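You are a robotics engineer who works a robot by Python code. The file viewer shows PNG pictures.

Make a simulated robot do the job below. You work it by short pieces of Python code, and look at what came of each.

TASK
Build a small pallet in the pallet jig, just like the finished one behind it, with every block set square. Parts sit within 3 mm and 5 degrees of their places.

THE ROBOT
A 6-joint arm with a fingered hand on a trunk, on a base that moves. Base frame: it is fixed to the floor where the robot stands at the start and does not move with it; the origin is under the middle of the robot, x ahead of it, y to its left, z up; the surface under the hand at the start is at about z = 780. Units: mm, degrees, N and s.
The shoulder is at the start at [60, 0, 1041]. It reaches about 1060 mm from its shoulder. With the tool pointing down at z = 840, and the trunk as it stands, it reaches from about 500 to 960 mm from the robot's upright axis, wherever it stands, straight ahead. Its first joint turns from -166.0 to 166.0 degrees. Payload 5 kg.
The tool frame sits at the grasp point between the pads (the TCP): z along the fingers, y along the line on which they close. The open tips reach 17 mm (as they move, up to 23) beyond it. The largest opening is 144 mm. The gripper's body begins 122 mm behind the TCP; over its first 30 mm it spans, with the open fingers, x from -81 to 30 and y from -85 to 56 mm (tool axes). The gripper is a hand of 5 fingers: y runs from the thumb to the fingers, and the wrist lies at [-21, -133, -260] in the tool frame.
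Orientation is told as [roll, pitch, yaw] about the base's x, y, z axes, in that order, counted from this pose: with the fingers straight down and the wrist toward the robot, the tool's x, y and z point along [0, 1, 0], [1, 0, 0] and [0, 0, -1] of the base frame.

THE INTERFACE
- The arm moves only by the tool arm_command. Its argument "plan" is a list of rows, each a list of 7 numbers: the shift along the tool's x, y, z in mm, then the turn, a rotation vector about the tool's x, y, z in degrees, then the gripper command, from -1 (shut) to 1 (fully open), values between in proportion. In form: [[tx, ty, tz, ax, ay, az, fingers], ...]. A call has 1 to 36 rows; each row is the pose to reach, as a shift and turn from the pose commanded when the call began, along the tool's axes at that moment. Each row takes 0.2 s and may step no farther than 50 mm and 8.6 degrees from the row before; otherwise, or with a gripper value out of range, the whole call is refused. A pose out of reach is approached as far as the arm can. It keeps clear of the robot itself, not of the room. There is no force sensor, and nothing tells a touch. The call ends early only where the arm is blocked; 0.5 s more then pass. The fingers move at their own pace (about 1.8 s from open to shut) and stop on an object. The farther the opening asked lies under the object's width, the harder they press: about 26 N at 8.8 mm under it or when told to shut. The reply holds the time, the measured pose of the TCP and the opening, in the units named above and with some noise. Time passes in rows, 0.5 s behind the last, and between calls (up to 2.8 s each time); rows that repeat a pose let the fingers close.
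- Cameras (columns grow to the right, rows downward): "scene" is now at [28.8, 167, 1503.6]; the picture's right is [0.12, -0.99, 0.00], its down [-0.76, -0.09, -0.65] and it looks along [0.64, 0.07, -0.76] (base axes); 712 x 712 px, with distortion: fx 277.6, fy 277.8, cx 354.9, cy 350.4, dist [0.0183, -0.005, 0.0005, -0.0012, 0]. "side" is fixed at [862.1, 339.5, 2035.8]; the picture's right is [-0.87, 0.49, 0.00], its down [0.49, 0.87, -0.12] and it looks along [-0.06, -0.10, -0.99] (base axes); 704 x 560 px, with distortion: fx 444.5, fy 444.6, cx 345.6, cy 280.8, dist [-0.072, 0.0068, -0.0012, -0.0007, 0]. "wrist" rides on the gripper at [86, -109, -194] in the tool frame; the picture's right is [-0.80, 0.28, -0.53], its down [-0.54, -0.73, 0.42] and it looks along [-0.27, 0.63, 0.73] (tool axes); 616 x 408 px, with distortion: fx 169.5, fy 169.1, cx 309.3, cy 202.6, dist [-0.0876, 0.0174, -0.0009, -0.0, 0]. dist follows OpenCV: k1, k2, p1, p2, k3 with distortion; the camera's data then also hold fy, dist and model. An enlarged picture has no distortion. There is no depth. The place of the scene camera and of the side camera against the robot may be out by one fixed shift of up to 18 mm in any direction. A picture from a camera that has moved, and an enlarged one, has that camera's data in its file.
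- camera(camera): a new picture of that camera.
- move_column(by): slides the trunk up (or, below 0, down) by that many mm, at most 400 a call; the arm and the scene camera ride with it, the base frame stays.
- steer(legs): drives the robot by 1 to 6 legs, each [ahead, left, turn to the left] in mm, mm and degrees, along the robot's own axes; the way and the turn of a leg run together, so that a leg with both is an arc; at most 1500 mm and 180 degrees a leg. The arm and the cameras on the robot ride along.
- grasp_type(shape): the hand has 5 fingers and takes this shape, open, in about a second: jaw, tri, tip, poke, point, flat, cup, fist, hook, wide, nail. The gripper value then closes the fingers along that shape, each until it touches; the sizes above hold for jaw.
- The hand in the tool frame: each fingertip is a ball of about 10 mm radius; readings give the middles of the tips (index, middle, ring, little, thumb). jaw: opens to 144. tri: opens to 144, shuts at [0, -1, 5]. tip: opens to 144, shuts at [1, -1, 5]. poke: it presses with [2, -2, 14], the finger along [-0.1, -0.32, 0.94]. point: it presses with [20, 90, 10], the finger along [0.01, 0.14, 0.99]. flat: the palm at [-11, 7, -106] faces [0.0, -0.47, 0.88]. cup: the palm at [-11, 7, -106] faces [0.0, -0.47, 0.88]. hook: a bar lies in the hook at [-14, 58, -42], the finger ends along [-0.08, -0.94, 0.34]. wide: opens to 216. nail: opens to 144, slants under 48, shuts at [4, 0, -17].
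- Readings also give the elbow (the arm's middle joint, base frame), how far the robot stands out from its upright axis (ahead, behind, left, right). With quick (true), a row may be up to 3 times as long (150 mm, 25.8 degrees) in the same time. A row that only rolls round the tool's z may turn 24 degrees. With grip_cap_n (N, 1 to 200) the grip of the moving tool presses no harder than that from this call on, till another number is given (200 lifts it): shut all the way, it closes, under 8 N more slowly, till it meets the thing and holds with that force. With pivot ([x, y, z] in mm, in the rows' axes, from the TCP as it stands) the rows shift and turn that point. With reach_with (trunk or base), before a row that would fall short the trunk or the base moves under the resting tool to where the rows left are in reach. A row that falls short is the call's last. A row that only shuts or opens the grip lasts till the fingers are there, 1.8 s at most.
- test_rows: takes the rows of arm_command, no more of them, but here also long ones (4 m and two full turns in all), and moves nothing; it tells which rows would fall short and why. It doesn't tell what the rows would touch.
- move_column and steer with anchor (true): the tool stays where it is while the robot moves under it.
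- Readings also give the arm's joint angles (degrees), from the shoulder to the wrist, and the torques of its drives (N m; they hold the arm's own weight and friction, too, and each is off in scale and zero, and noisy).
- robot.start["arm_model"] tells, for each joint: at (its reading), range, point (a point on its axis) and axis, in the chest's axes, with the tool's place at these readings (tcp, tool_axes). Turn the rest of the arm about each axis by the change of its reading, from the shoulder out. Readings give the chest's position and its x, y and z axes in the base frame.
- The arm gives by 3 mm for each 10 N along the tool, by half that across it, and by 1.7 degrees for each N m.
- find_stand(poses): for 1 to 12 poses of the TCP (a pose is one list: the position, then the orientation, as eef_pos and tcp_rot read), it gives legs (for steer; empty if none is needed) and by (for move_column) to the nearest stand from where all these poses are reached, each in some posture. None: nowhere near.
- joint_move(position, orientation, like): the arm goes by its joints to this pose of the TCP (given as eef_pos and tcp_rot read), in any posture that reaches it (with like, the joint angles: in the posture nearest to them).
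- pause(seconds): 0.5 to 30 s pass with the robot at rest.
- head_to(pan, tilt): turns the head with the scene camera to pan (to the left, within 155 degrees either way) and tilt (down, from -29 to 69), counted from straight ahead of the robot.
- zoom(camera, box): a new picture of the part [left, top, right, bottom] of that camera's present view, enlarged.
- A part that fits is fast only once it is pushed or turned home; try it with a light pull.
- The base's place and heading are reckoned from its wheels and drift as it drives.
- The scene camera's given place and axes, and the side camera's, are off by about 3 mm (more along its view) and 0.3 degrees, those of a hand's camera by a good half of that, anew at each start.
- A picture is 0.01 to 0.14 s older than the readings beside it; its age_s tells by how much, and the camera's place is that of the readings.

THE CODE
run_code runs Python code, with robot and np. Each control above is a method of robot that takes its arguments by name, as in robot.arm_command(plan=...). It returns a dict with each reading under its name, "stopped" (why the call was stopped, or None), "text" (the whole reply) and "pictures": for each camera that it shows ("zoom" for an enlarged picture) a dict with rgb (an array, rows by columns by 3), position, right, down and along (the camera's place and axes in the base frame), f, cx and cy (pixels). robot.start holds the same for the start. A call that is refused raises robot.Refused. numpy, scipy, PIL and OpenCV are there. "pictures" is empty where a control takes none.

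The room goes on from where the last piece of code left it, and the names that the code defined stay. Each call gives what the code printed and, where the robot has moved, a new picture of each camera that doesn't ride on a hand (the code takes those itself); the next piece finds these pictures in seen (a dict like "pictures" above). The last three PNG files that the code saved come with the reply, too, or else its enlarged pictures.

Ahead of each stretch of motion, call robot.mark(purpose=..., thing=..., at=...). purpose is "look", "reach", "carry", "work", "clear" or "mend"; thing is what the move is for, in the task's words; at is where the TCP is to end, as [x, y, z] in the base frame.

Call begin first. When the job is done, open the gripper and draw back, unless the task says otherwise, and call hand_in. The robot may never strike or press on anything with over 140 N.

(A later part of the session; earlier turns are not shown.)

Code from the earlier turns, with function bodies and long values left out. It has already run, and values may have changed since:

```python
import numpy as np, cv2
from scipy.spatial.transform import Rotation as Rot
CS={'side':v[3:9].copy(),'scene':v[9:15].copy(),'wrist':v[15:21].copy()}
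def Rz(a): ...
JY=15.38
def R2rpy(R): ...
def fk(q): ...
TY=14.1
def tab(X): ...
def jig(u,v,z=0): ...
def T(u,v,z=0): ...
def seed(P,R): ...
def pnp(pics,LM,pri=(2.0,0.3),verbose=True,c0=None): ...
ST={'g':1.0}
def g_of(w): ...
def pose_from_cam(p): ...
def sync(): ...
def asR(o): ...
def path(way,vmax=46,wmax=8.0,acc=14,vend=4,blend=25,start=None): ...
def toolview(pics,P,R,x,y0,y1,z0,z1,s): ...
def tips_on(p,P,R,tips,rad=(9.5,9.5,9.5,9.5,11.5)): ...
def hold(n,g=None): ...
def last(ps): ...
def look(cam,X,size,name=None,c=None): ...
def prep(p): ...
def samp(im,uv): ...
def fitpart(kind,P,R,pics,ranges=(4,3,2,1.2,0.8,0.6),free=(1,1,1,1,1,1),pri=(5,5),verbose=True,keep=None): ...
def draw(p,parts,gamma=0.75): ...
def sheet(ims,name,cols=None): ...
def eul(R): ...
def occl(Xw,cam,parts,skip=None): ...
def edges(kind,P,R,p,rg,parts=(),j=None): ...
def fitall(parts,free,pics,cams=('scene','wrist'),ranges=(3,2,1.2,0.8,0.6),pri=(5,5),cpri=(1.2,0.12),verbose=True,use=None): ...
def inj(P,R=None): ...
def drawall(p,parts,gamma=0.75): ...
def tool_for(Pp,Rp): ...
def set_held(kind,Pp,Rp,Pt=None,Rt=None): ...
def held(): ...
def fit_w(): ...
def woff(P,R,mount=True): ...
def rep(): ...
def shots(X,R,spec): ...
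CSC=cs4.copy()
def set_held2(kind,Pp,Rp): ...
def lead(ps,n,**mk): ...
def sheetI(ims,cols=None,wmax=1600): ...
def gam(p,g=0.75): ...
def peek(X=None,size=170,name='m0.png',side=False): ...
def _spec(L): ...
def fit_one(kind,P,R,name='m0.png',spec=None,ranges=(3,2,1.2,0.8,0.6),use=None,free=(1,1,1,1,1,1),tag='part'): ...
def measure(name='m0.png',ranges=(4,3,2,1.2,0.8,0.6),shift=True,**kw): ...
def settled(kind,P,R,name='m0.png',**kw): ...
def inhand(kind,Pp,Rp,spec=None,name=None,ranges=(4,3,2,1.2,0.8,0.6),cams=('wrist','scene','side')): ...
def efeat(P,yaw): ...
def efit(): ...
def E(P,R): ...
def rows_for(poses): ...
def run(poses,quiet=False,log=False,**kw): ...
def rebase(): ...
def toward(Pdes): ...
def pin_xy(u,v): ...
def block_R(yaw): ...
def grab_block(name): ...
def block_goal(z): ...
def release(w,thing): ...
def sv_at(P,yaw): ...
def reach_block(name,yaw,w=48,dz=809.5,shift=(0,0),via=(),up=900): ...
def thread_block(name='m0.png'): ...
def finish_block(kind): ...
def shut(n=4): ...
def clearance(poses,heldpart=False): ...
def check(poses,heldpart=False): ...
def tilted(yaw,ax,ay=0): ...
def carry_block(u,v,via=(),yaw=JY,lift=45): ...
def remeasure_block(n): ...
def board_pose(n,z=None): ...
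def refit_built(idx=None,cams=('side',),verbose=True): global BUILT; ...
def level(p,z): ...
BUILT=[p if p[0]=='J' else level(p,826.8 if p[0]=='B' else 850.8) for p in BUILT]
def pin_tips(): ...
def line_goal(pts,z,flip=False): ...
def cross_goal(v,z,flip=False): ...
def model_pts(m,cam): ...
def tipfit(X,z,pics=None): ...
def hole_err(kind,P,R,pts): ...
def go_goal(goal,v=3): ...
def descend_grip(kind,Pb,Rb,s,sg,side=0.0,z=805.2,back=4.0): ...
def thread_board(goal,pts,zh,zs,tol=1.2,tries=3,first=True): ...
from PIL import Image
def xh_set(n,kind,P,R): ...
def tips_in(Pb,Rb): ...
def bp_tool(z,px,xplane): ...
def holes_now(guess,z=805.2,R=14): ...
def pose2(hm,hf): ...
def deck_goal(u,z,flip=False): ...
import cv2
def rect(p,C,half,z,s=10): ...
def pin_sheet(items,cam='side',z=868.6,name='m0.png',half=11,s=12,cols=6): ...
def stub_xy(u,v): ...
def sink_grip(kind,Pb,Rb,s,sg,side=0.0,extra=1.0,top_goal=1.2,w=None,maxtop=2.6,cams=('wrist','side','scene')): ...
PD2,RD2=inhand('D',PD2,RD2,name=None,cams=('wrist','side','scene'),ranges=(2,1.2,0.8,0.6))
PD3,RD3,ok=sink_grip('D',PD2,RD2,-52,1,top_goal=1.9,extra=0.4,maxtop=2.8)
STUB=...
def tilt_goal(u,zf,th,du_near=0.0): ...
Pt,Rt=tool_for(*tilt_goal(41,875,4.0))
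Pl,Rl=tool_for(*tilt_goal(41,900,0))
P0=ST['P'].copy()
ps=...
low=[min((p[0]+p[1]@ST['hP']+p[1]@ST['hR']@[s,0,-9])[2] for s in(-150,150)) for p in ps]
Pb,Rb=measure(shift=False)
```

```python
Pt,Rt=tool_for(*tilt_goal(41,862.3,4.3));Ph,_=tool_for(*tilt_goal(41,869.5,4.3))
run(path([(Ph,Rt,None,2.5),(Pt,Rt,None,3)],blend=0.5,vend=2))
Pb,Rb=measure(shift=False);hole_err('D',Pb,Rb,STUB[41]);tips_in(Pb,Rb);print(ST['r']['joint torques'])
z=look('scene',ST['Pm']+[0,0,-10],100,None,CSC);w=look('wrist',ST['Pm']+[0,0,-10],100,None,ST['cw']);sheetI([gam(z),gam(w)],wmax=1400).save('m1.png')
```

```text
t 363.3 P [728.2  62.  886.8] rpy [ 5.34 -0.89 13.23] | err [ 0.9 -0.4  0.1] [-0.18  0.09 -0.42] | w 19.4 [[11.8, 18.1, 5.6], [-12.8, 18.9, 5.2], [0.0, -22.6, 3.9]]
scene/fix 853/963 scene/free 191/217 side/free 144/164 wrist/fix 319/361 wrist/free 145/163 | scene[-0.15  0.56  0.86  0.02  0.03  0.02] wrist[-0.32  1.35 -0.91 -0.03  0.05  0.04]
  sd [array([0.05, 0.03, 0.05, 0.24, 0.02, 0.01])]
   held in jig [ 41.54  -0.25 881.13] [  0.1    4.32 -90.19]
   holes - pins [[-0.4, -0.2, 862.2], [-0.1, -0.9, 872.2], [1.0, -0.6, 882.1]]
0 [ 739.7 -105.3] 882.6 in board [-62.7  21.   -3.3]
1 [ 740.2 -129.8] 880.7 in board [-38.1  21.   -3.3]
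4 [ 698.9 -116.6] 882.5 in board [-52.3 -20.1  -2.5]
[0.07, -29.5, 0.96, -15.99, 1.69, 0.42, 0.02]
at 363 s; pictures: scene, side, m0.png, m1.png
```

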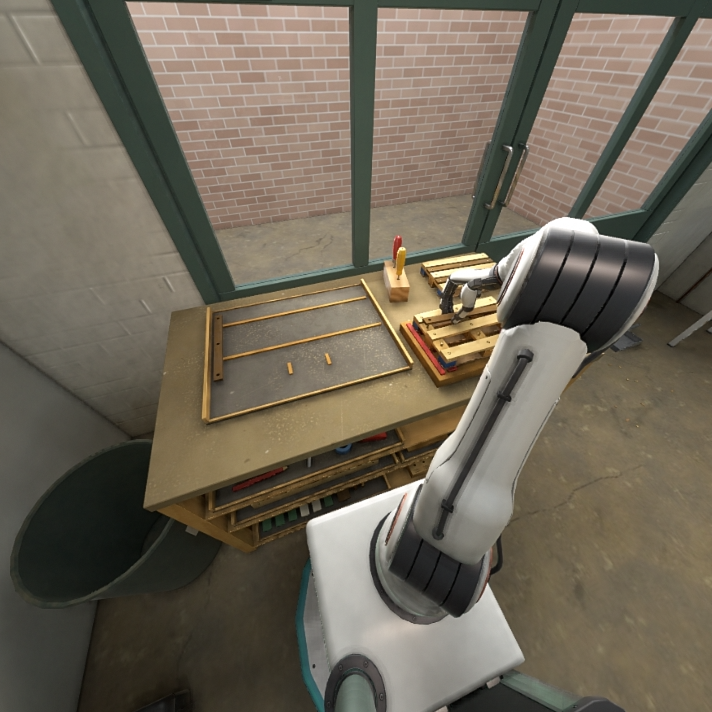

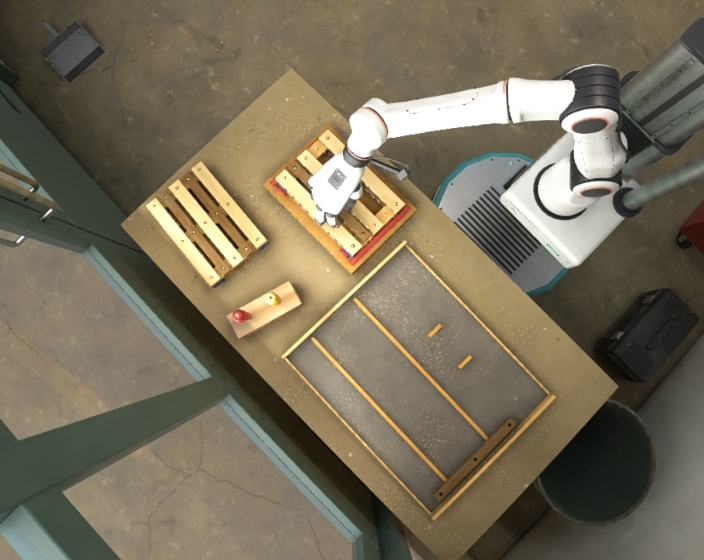

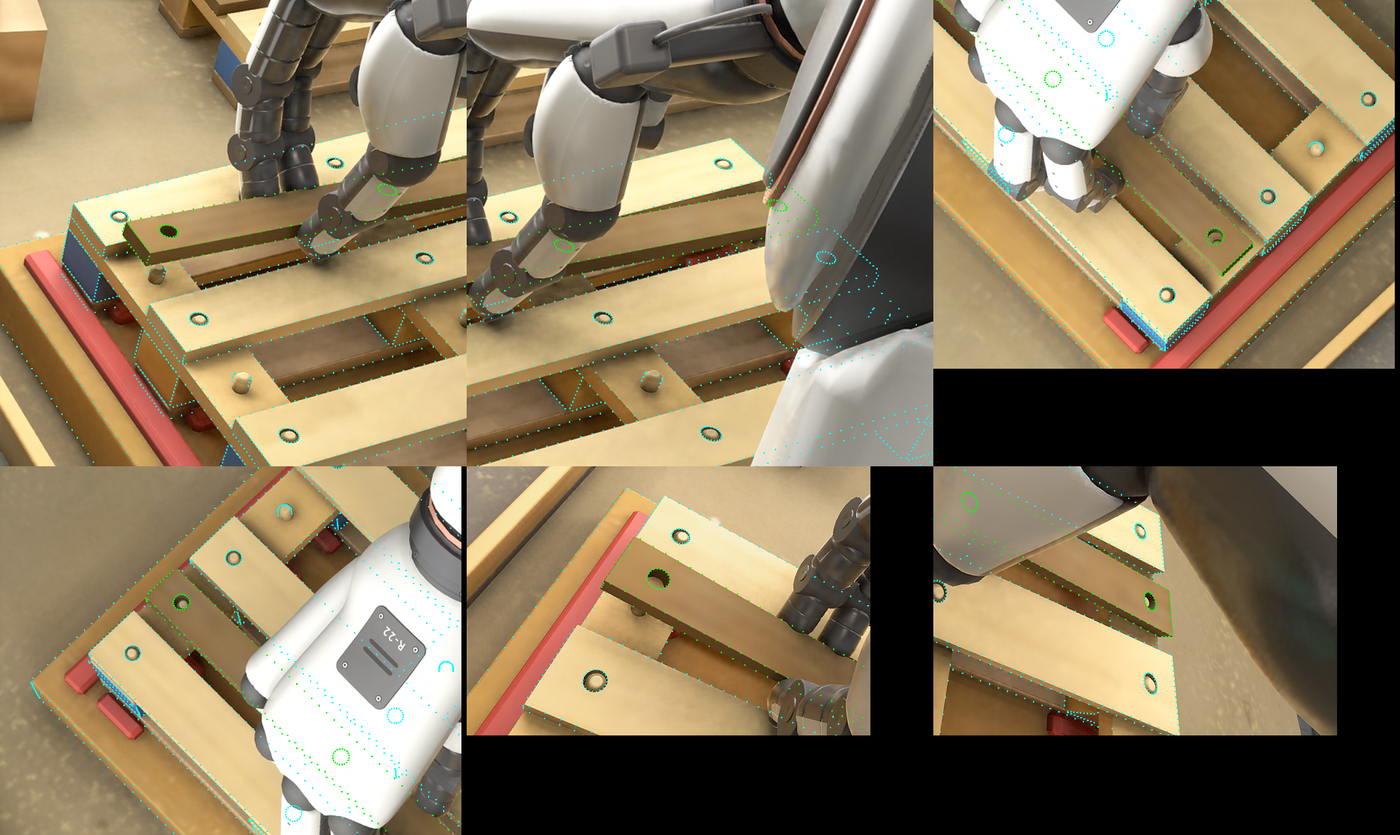

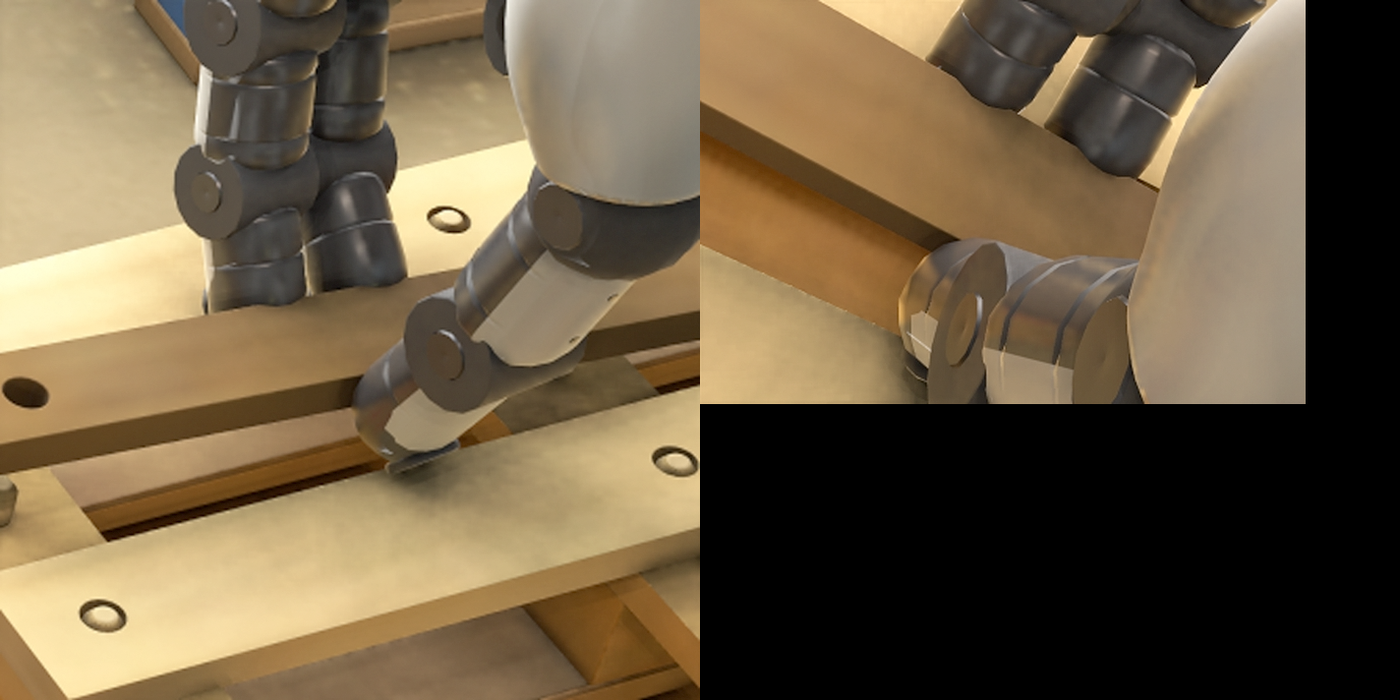

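```python
Pt,Rt=tool_for(*tilt_goal(41,861.9,4.25,-0.6))
run([(Pt,Rt,-1.0)]*3,grip_cap_n=5)
Pb,Rb=measure(shift=False);hole_err('D',Pb,Rb,STUB[41]);tips_in(Pb,Rb)
```

```text
t 364.3 P [727.9  62.1 886.9] rpy [ 5.49 -0.86 13.7 ] | err [ 1.3 -0.3  0.7] [ 0.04  0.08 -0.38] | w 20.2 [[11.4, 19.1, 6.3], [-11.4, 19.7, 5.3], [0.2, -22.7, 4.1]]
scene/fix 840/967 scene/free 177/204 side/free 147/166 wrist/fix 327/370 wrist/free 149/169 | scene[-0.1   0.57  0.95  0.03  0.03  0.01] wrist[-0.99  1.82 -0.68 -0.09  0.08  0.03]
  sd [array([0.05, 0.03, 0.05, 0.24, 0.02, 0.01])]
   held in jig [ 40.89   0.63 880.92] [  0.24   4.36 -89.71]
   holes - pins [[0.1, 0.7, 861.9], [-0.8, 0.0, 871.9], [-0.7, 0.2, 882.0]]
0 [ 740.3 -105.3] 882.0 in board [-61.6  22.8  -3.7]
1 [ 740.8 -128.1] 880.8 in board [-38.8  22.6  -3.2]
4 [ 698.4 -116.4] 882.5 in board [-51.8 -19.4  -2.3]
at 364 s; pictures: scene, side, m0.png
```

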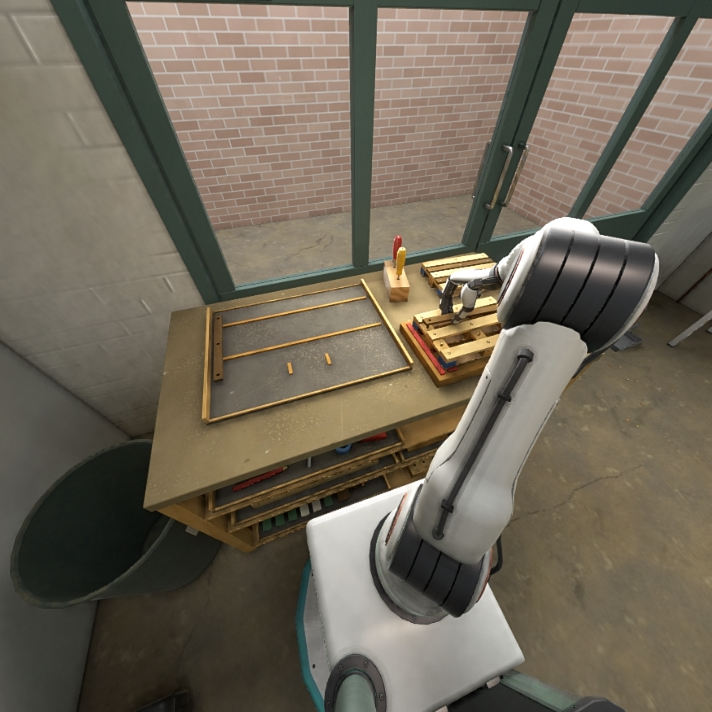

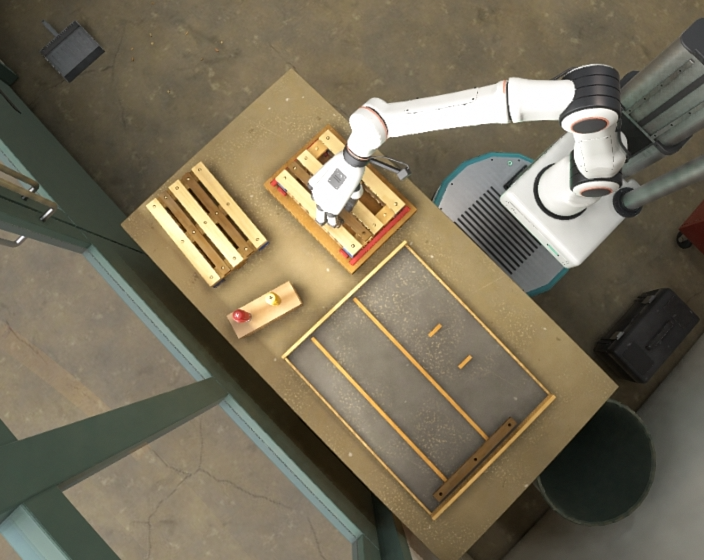

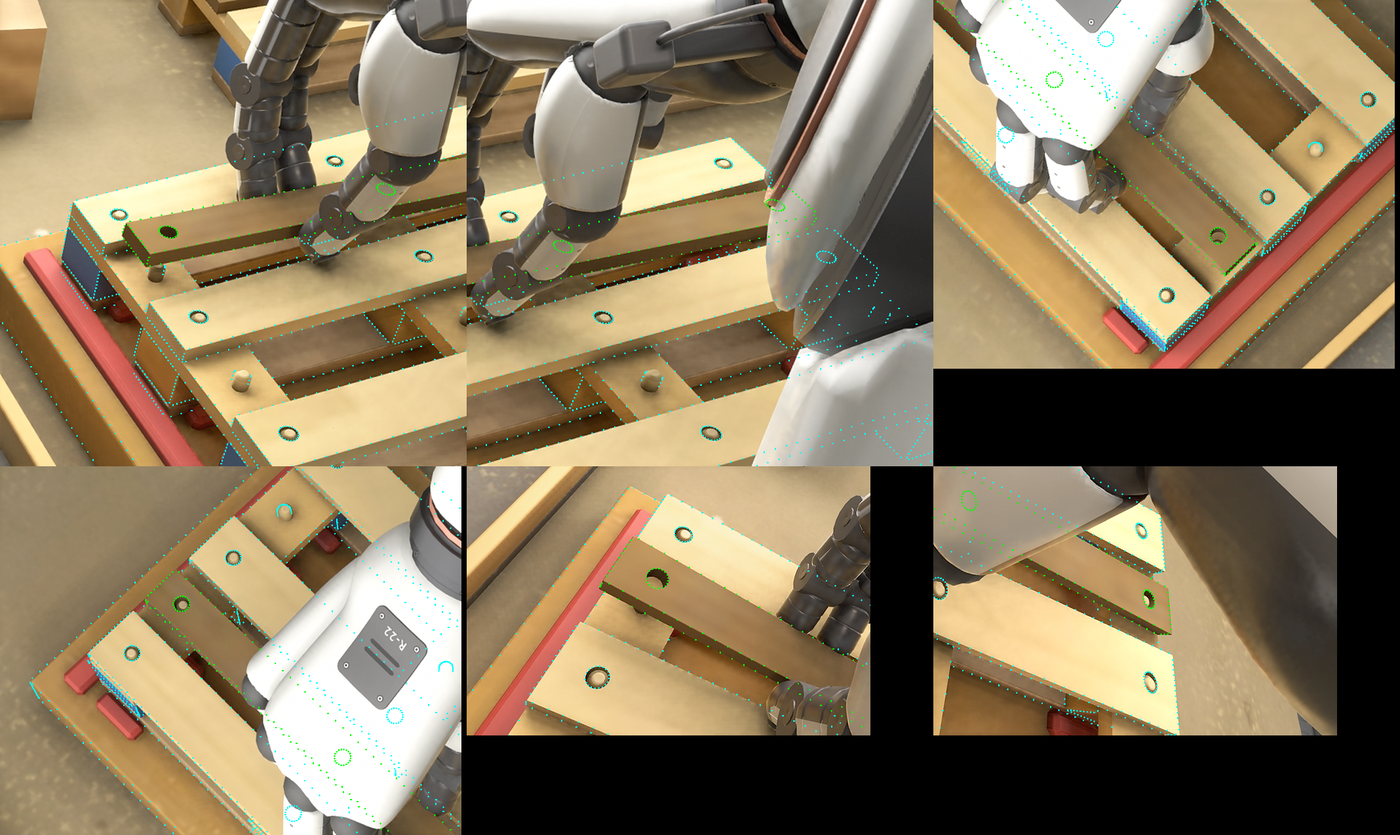

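```python
release(33,'first dark deck board')
P,R=tilt_goal(41,860.3,0.3)
pl=settled('D',P,R,name='m0.png',ranges=(5,4,3,2,1.2,0.8,0.6));hole_err('D',pl[1],pl[2],STUB[41])
```

```text
t 366.0 P [727.8  62.2 887.2] rpy [ 5.43 -0.94 13.75] | err [ 1.3 -0.2  1. ] [ 0.   -0.01 -0.33] | w 33.3 [[12.8, 27.2, 5.7], [-11.6, 27.4, 5.1], [0.0, -27.8, 4.0]]
scene/fix 799/1002 scene/free 187/211 side/free 158/174 wrist/fix 299/360 wrist/free 158/167 | scene[ 0.34 -0.16 -0.33 -0.03  0.04  0.08] wrist[-0.78  1.61 -0.65 -0.04  0.12  0.05]
  sd [array([0.04, 0.03, 0.05, 0.24, 0.02, 0.01])]
   placed in jig [ 41.37   1.48 868.65] [ -0.45   0.01 -89.88]
   holes - pins [[0.1, 0.5, 859.6], [-0.4, 0.2, 859.7], [0.0, 0.8, 859.7]]
at 366 s; pictures: scene, side, m0.png
```

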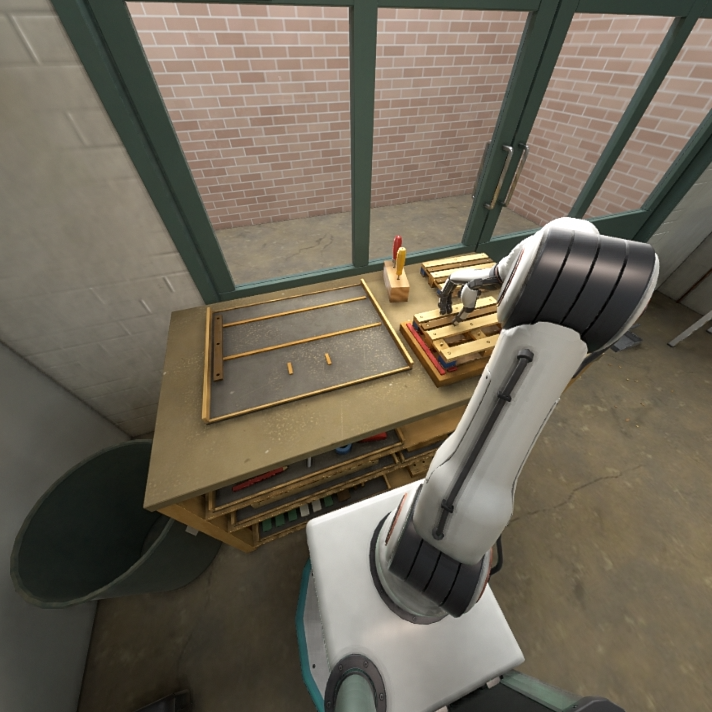

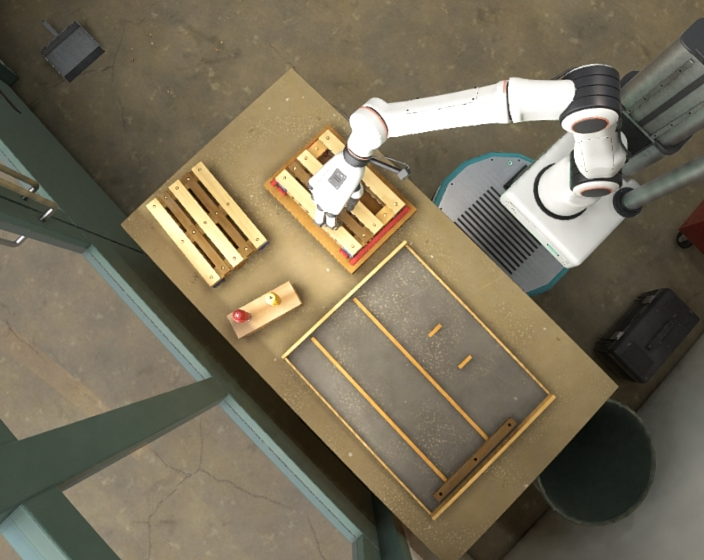

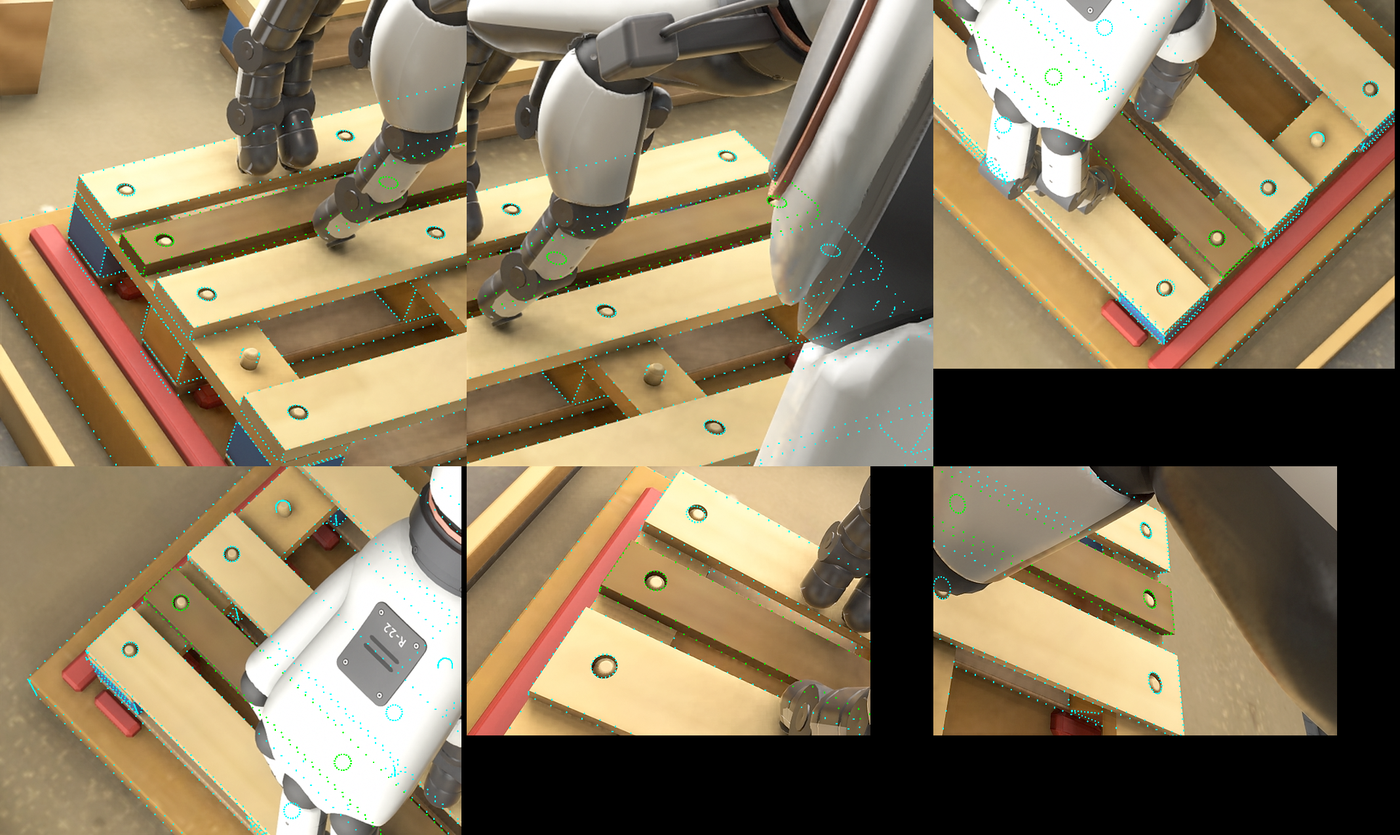

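```python
BUILT.append(level(pl,868.8))
PD,RD=board_pose('D1');print(tab(PD),eul(RD))
Rp=asR(95.0);tip=np.array([20,89,10.])
Xt=PD+RD@[-2,-0.5,0]
Pc=Xt-Rp@tip;print(tab(Pc),Pc[2],sv_at(Pc,Rp),sv_at(Pc+T(12,-50,0),Rp))
H=Pc+[0,0,30]
P0=ST['P'].copy()
ps=path([(np.r_[P0[:2],915],None,None,22),(T(790,200,915),55,0.4),(H+T(-5,-10,30),Rp,1.0),(H,Rp,None,14)],vmax=42,wmax=7.5,acc=12,blend=20,vend=3)
assert check(ps)
robot.mark(purpose='reach',thing='last dark deck board at the left tray wall',at=list(map(float,Pc)))
run(ps,grip_cap_n=200,quiet=True)
ST['r']=robot.grasp_type(shape='point');ST['g']=1.0;rep();print(ST['r']['fingertips'])
PD2,RD2=inhand('D',PD,RD,name='m0.png',cams=('wrist','side','scene'),ranges=(3,2,1.2,0.8,0.6));print(tab(PD2),PD2[2],eul(RD2),ST['C']['wrist']);tips_in(PD2,RD2)
z=look('scene',ST['Pm']+ST['Rm']@[10,50,0],190,None,CSC);sheetI([gam(z)]).resize((1000,1000),Image.LANCZOS).save('m1.png')
```

```text
D1 moved [[0.0, 0.0], [0.0, -0.0], [0.1, 0.0]]
[907.64990361 610.40002392] [ 0.          0.         14.24255778]
[911.323362   518.85205912] 815.2 (63, array([ -10.,   57.,   50.,   17.,   77., -107.])) (60, array([  -6.,   58.,   47.,   15.,   81., -111.]))
clear 165 rows 22 min sv 61 max dq 7.5 err 0.0 q [ -10.   56.   48.   15.   80. -106.]
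t 372.8 P [758.3 728.  844.1] rpy [ 0.11 -0.13 94.75] | err [ 0.8  2.8 -1.1] [ 0.12  0.12 -0.25] | w 0.0 [[19.1, 90.0, -0.3], [-13.6, -11.4, -74.3], [26.2, 46.1, -38.7]]
[[19.1, 90.0, -0.3], [-13.6, -11.4, -74.3], [-35.3, -14.2, -86.3], [-51.6, -15.2, -85.2], [26.2, 46.1, -38.7]]
wrist/free 87/104 side/free 139/168 scene/free 284/310 | wrist[-0.45 -0.38  0.1  -0.    0.01  0.01]
  sd [array([0.05, 0.03, 0.07, 0.27, 0.03, 0.02])]
  in tool [19.44 86.91 39.44] rot [-0.01 -0.04  9.51]
[907.69465272 610.36927068] 804.9304265919391 [ 0.13502119  0.05335827 14.25453414] [-0.44816875 -0.37919333  0.10220199 -0.00298689  0.01326042  0.01133407]
0 [908.6 613.3] 844.7 in board [ 0.9  3.  39.7]
1 [924.5 507.7] 918.4 in board [  16.4 -102.4  113.7]
4 [894.5 571. ] 883.0 in board [-13.4 -39.1  78.1]
at 373 s; pictures: scene, side, m0.png, m1.png
```

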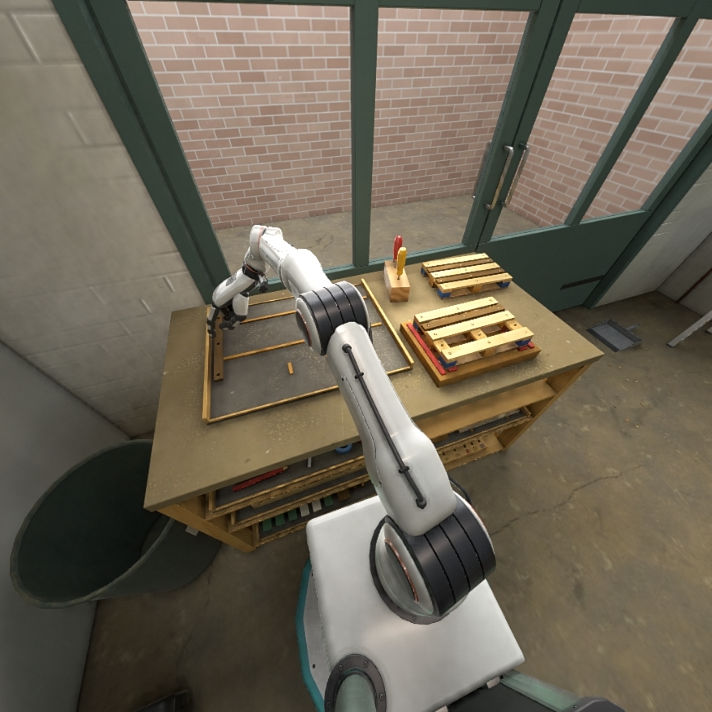

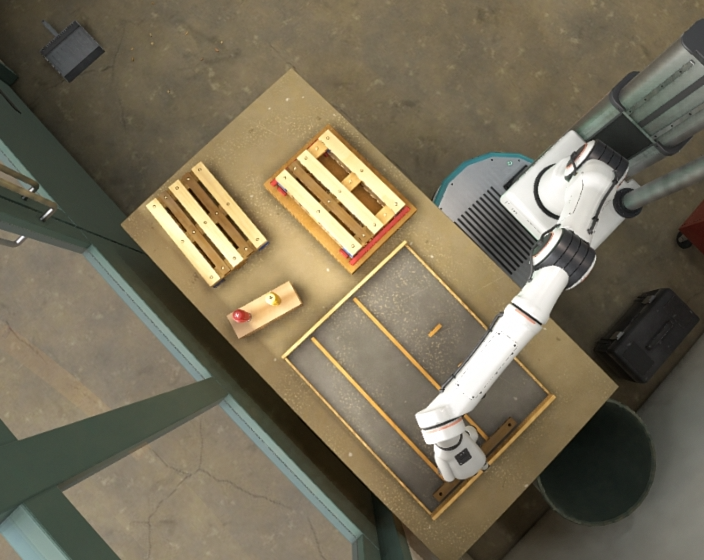

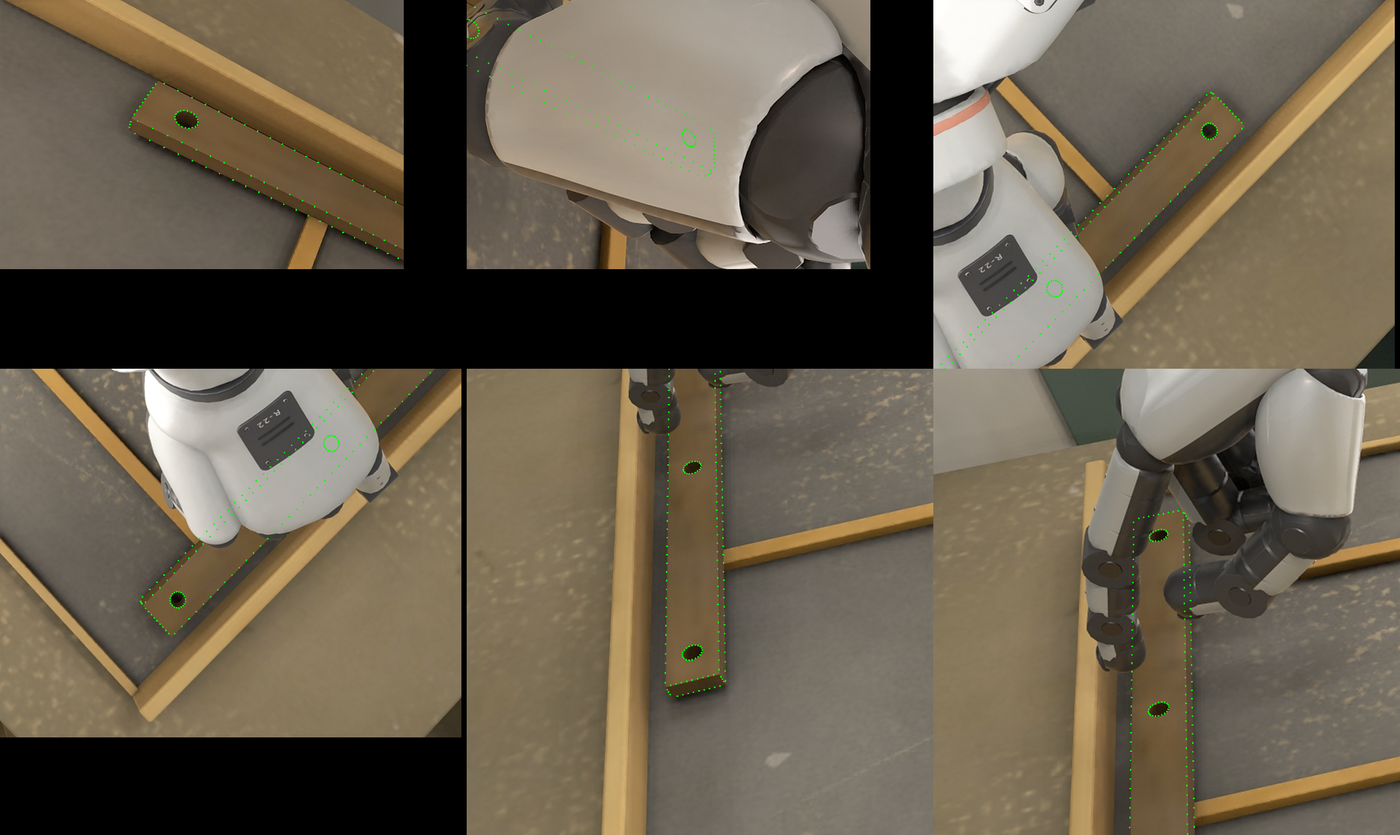

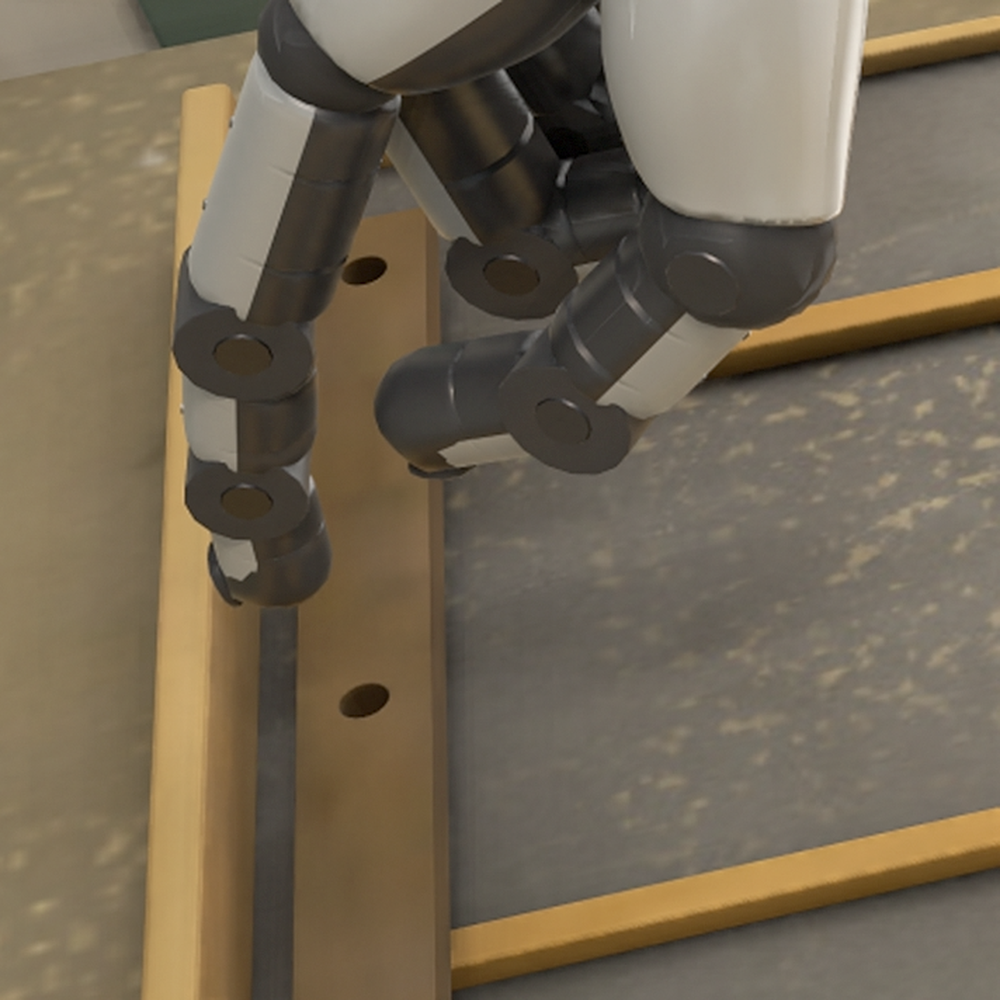

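```python
P0=ST['P'].copy();d=T(-0.5,-2.3,0)
robot.mark(purpose='work',thing='last dark deck board (pulled off the tray wall)',at=list(map(float,P0+d+T(14,-50,-33))))
ps=path([(P0+d+[0,0,-25],None,None,9),(P0+d+[0,0,-33],None,None,3),(P0+d+T(1.5,-6,-33),None,None,3),(P0+d+T(14,-50,-33),None,None,6)],blend=1,vend=2)
assert check(ps);run(ps)
tipW=ST['Pm']+ST['Rm']@np.array(ST['r']['fingertips'][0]);print(tab(tipW),tipW[2],ST['r']['joint torques'])
peek(T(910,580,805),330,'m0.png',side=True)
c=tab(tipW);hs=holes_now([(c[0]-132,c[1]),(c[0]+132,c[1])],R=22)
```

```text
clear 340 rows 16 min sv 59 max dq 0.9 err 0.0 q [  -6.   59.   47.   15.   81. -111.]
t 376.9 P [783.3 677.5 812.2] rpy [ 0.2  -0.   94.63] | err [-0.  -0.3  0. ] [-0.02  0.2  -0.37] | w 0.0 [[19.7, 88.9, -0.3], [-15.0, -10.1, -81.6], [24.5, 44.1, -38.4]]
[919.93102922 557.19084492] 812.5952037026962 [-0.62, -40.03, 0.76, -15.95, 2.36, 1.14, 0.12]
  hole [784.8 548.8] rms 0.79
  hole [1037.8  566.3] rms 0.84
at 377 s; pictures: scene, side, m0.png
```

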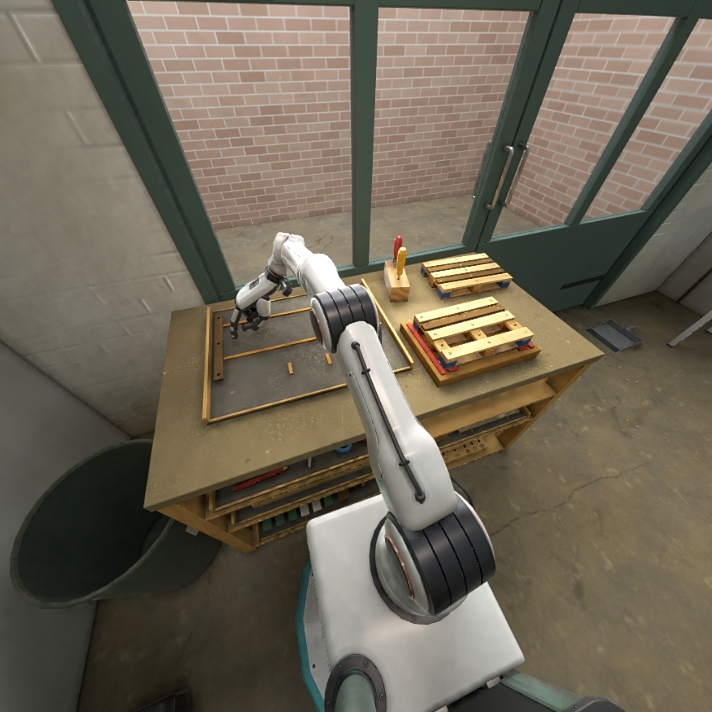

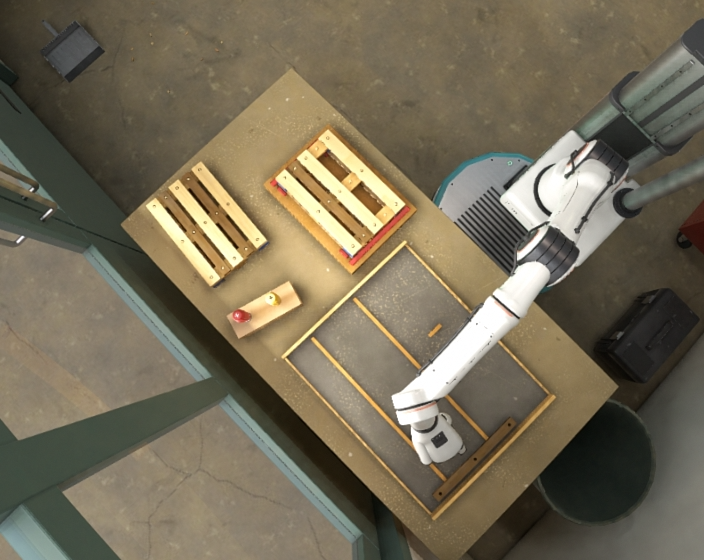

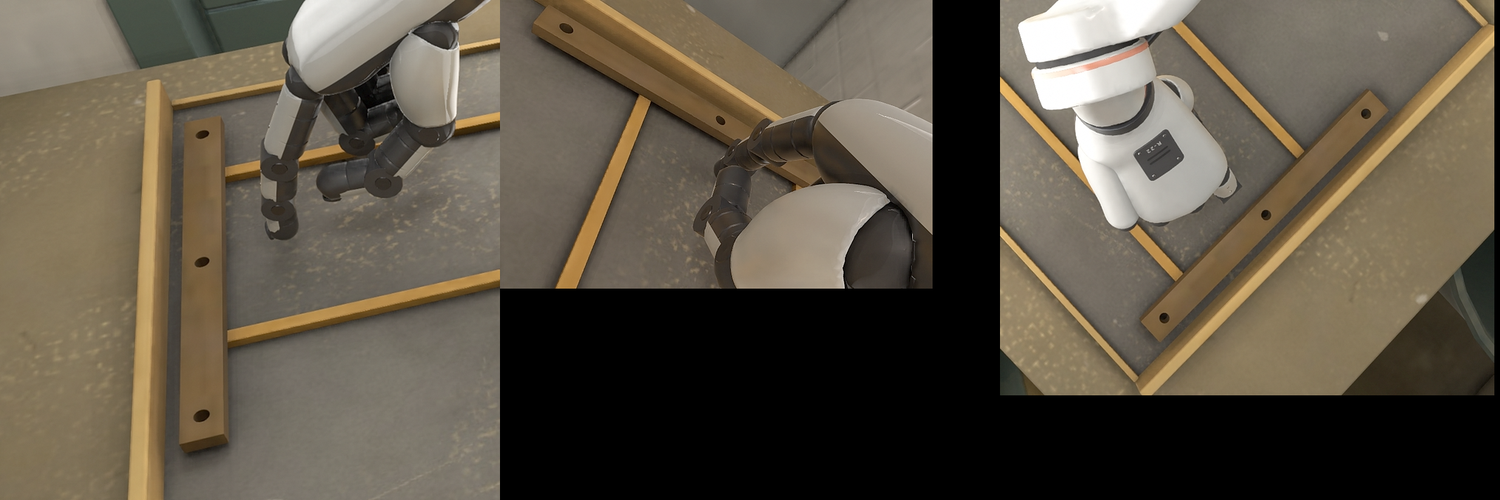

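```python
PD,RD=board_pose('D1');print(tab(PD),eul(RD))
ps_=[look('side',T(u,615,805),150,None,CS['side']) for u in(770,850)]
qs_=[look('scene',T(780,615,805),130,None,CSC)]
def rectT(p,u0,u1,v0,v1,z,s=8):
    us=np.arange(u1,u0,-1/s);vs=np.arange(v1,v0,-1/s);U,V=np.meshgrid(us,vs,indexing='ij')
    X=U[...,None]*Rz(TY)[:,0]+V[...,None]*Rz(TY)[:,1]+[0,0,z]
    d=X-p['position'];w=d@p['along'];mx=(p['cx']+p['f']*(d@p['right'])/w).astype(np.float32);my=(p['cy']+p['f']*(d@p['down'])/w).astype(np.float32)
    im=cv2.remap(p['rgb'],mx,my,cv2.INTER_CUBIC);im=(255*(im/255.)**0.75).astype(np.uint8).copy()
    for v in range(int(np.ceil(v0/5)*5),int(v1),5):
        x=int((v1-v)*s);cv2.line(im,(x,0),(x,14 if v%10 else 24),(0,255,0),1)
        if v%10==0:cv2.putText(im,str(v),(x-13,38),cv2.FONT_HERSHEY_SIMPLEX,0.42,(255,255,255),1)
    for u in range(int(np.ceil(u0/10)*10),int(u1),10):
        y=int((u1-u)*s);cv2.line(im,(0,y),(12,y),(0,255,0),1);cv2.putText(im,str(u),(14,y+4),cv2.FONT_HERSHEY_SIMPLEX,0.42,(255,255,255),1)
    return im
ims=[rectT(ps_[0],735,810,590,650,805.2),rectT(ps_[0],735,810,590,650,816),rectT(qs_[0],735,810,590,650,816)]
Image.fromarray(np.hstack(ims)).save('m0.png')
z=look('scene',tipW,60,None,CSC);w=look('wrist',tipW,60,None,ST['cw']);sheetI([gam(z),gam(w)],wmax=1400).save('m1.png')
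```

```text
D1 moved [[0.2, -1.2], [0.2, -0.8], [0.1, -0.5]]
[907.79879401 609.55968182] [ 0.          0.         14.08706424]
at 377 s; pictures: m0.png, m1.png
```

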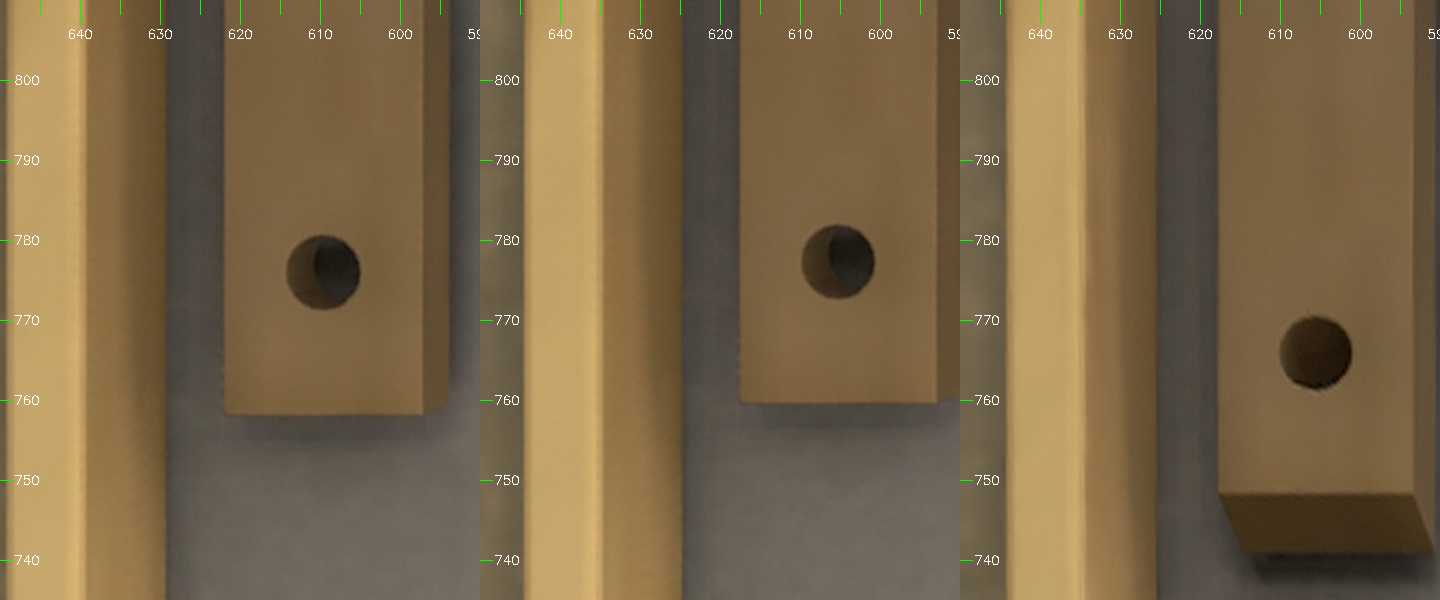

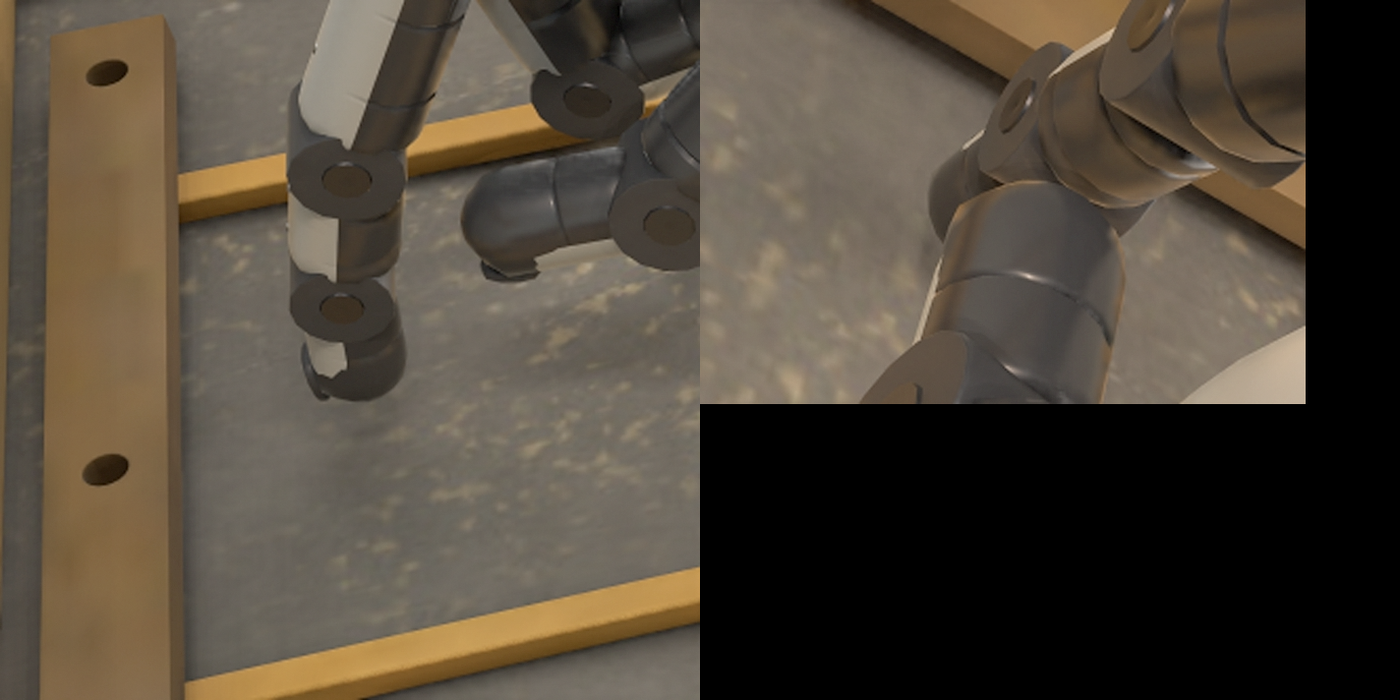

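```python
TIP=np.array([19.4,89.4,-0.3])
def tip_now(): return ST['Pm']+ST['Rm']@TIP
off=ST['P']-tip_now();off[2]=-0.3
def tp(u,v,z): return T(u,v,z)+off
robot.mark(purpose='mend',thing='last dark deck board (the pull slipped; going for its near corner)',at=list(map(float,tp(744,621.5,803.5))))
ps=path([(tp(760,578,818),None,None,30),(tp(742,600,810),None,None,12),(tp(744,621,803.5),None,None,5)],blend=9,vend=2)
assert check(ps);print([np.r_[tab(p[0]-off),(p[0]-off)[2]].round().tolist() for p in ps]);run(ps)
X=tip_now();print(tab(X),X[2],ST['r']['fingertips'][0])
z=look('scene',X,90,None,CSC);w=look('wrist',X,90,None,ST['cw']);s_=look('side',X,130,None,CS['side']);sheetI([gam(z),gam(w),gam(s_)],wmax=1600).save('m0.png')
PD2,RD2=inhand('D',PD,RD,name=None,cams=('wrist','side','scene'),ranges=(3,2,1.2,0.8,0.6));print(tab(PD2),PD2[2],ST['C']['wrist']);tips_in(PD2,RD2)
```

```text
clear 344 rows 14 min sv 67 max dq 9.4 err 0.0 q [ -14.   31.   96.   33.   56. -114.]
[[908.0, 559.0, 813.0], [883.0, 562.0, 814.0], [854.0, 566.0, 815.0], [825.0, 570.0, 816.0], [797.0, 573.0, 817.0], [773.0, 576.0, 818.0], [759.0, 581.0, 817.0], [751.0, 589.0, 814.0], [745.0, 598.0, 811.0], [743.0, 603.0, 809.0], [743.0, 608.0, 808.0], [743.0, 612.0, 806.0], [744.0, 617.0, 805.0], [744.0, 621.0, 804.0]]
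t 380.2 P [597.1 696.3 803.6] rpy [ 0.19 -0.03 94.7 ] | err [0.3 0.  0.4] [ 0.01  0.19 -0.3 ] | w 0.0 [[19.7, 88.9, -0.3], [-15.0, -10.1, -81.6], [24.5, 44.1, -38.4]]
[744.21442283 621.2269637 ] 804.0005584198292 [19.7, 88.9, -0.3]
wrist/free 28/28 side/free 216/259 scene/free 140/156 | wrist[-0.01 -0.54 -0.46 -0.02  0.01 -0.01]
  sd [array([0.05, 0.04, 0.08, 0.31, 0.03, 0.02])]
  in tool [-144.01  104.51   -1.9 ] rot [ 0.25 -0.13  9.35]
[907.90207472 609.45371578] 805.07774020394 [-0.0096782  -0.5351238  -0.4641414  -0.02304657  0.00517073 -0.0056155 ]
0 [743.8 620.8] 804.0 in board [-164.1   11.2   -1.3]
1 [762.2 517.4] 885.1 in board [-145.7  -91.8   80.4]
4 [731.9 577.3] 842.1 in board [-176.   -32.1   37. ]
at 380 s; pictures: scene, side, m0.png
```

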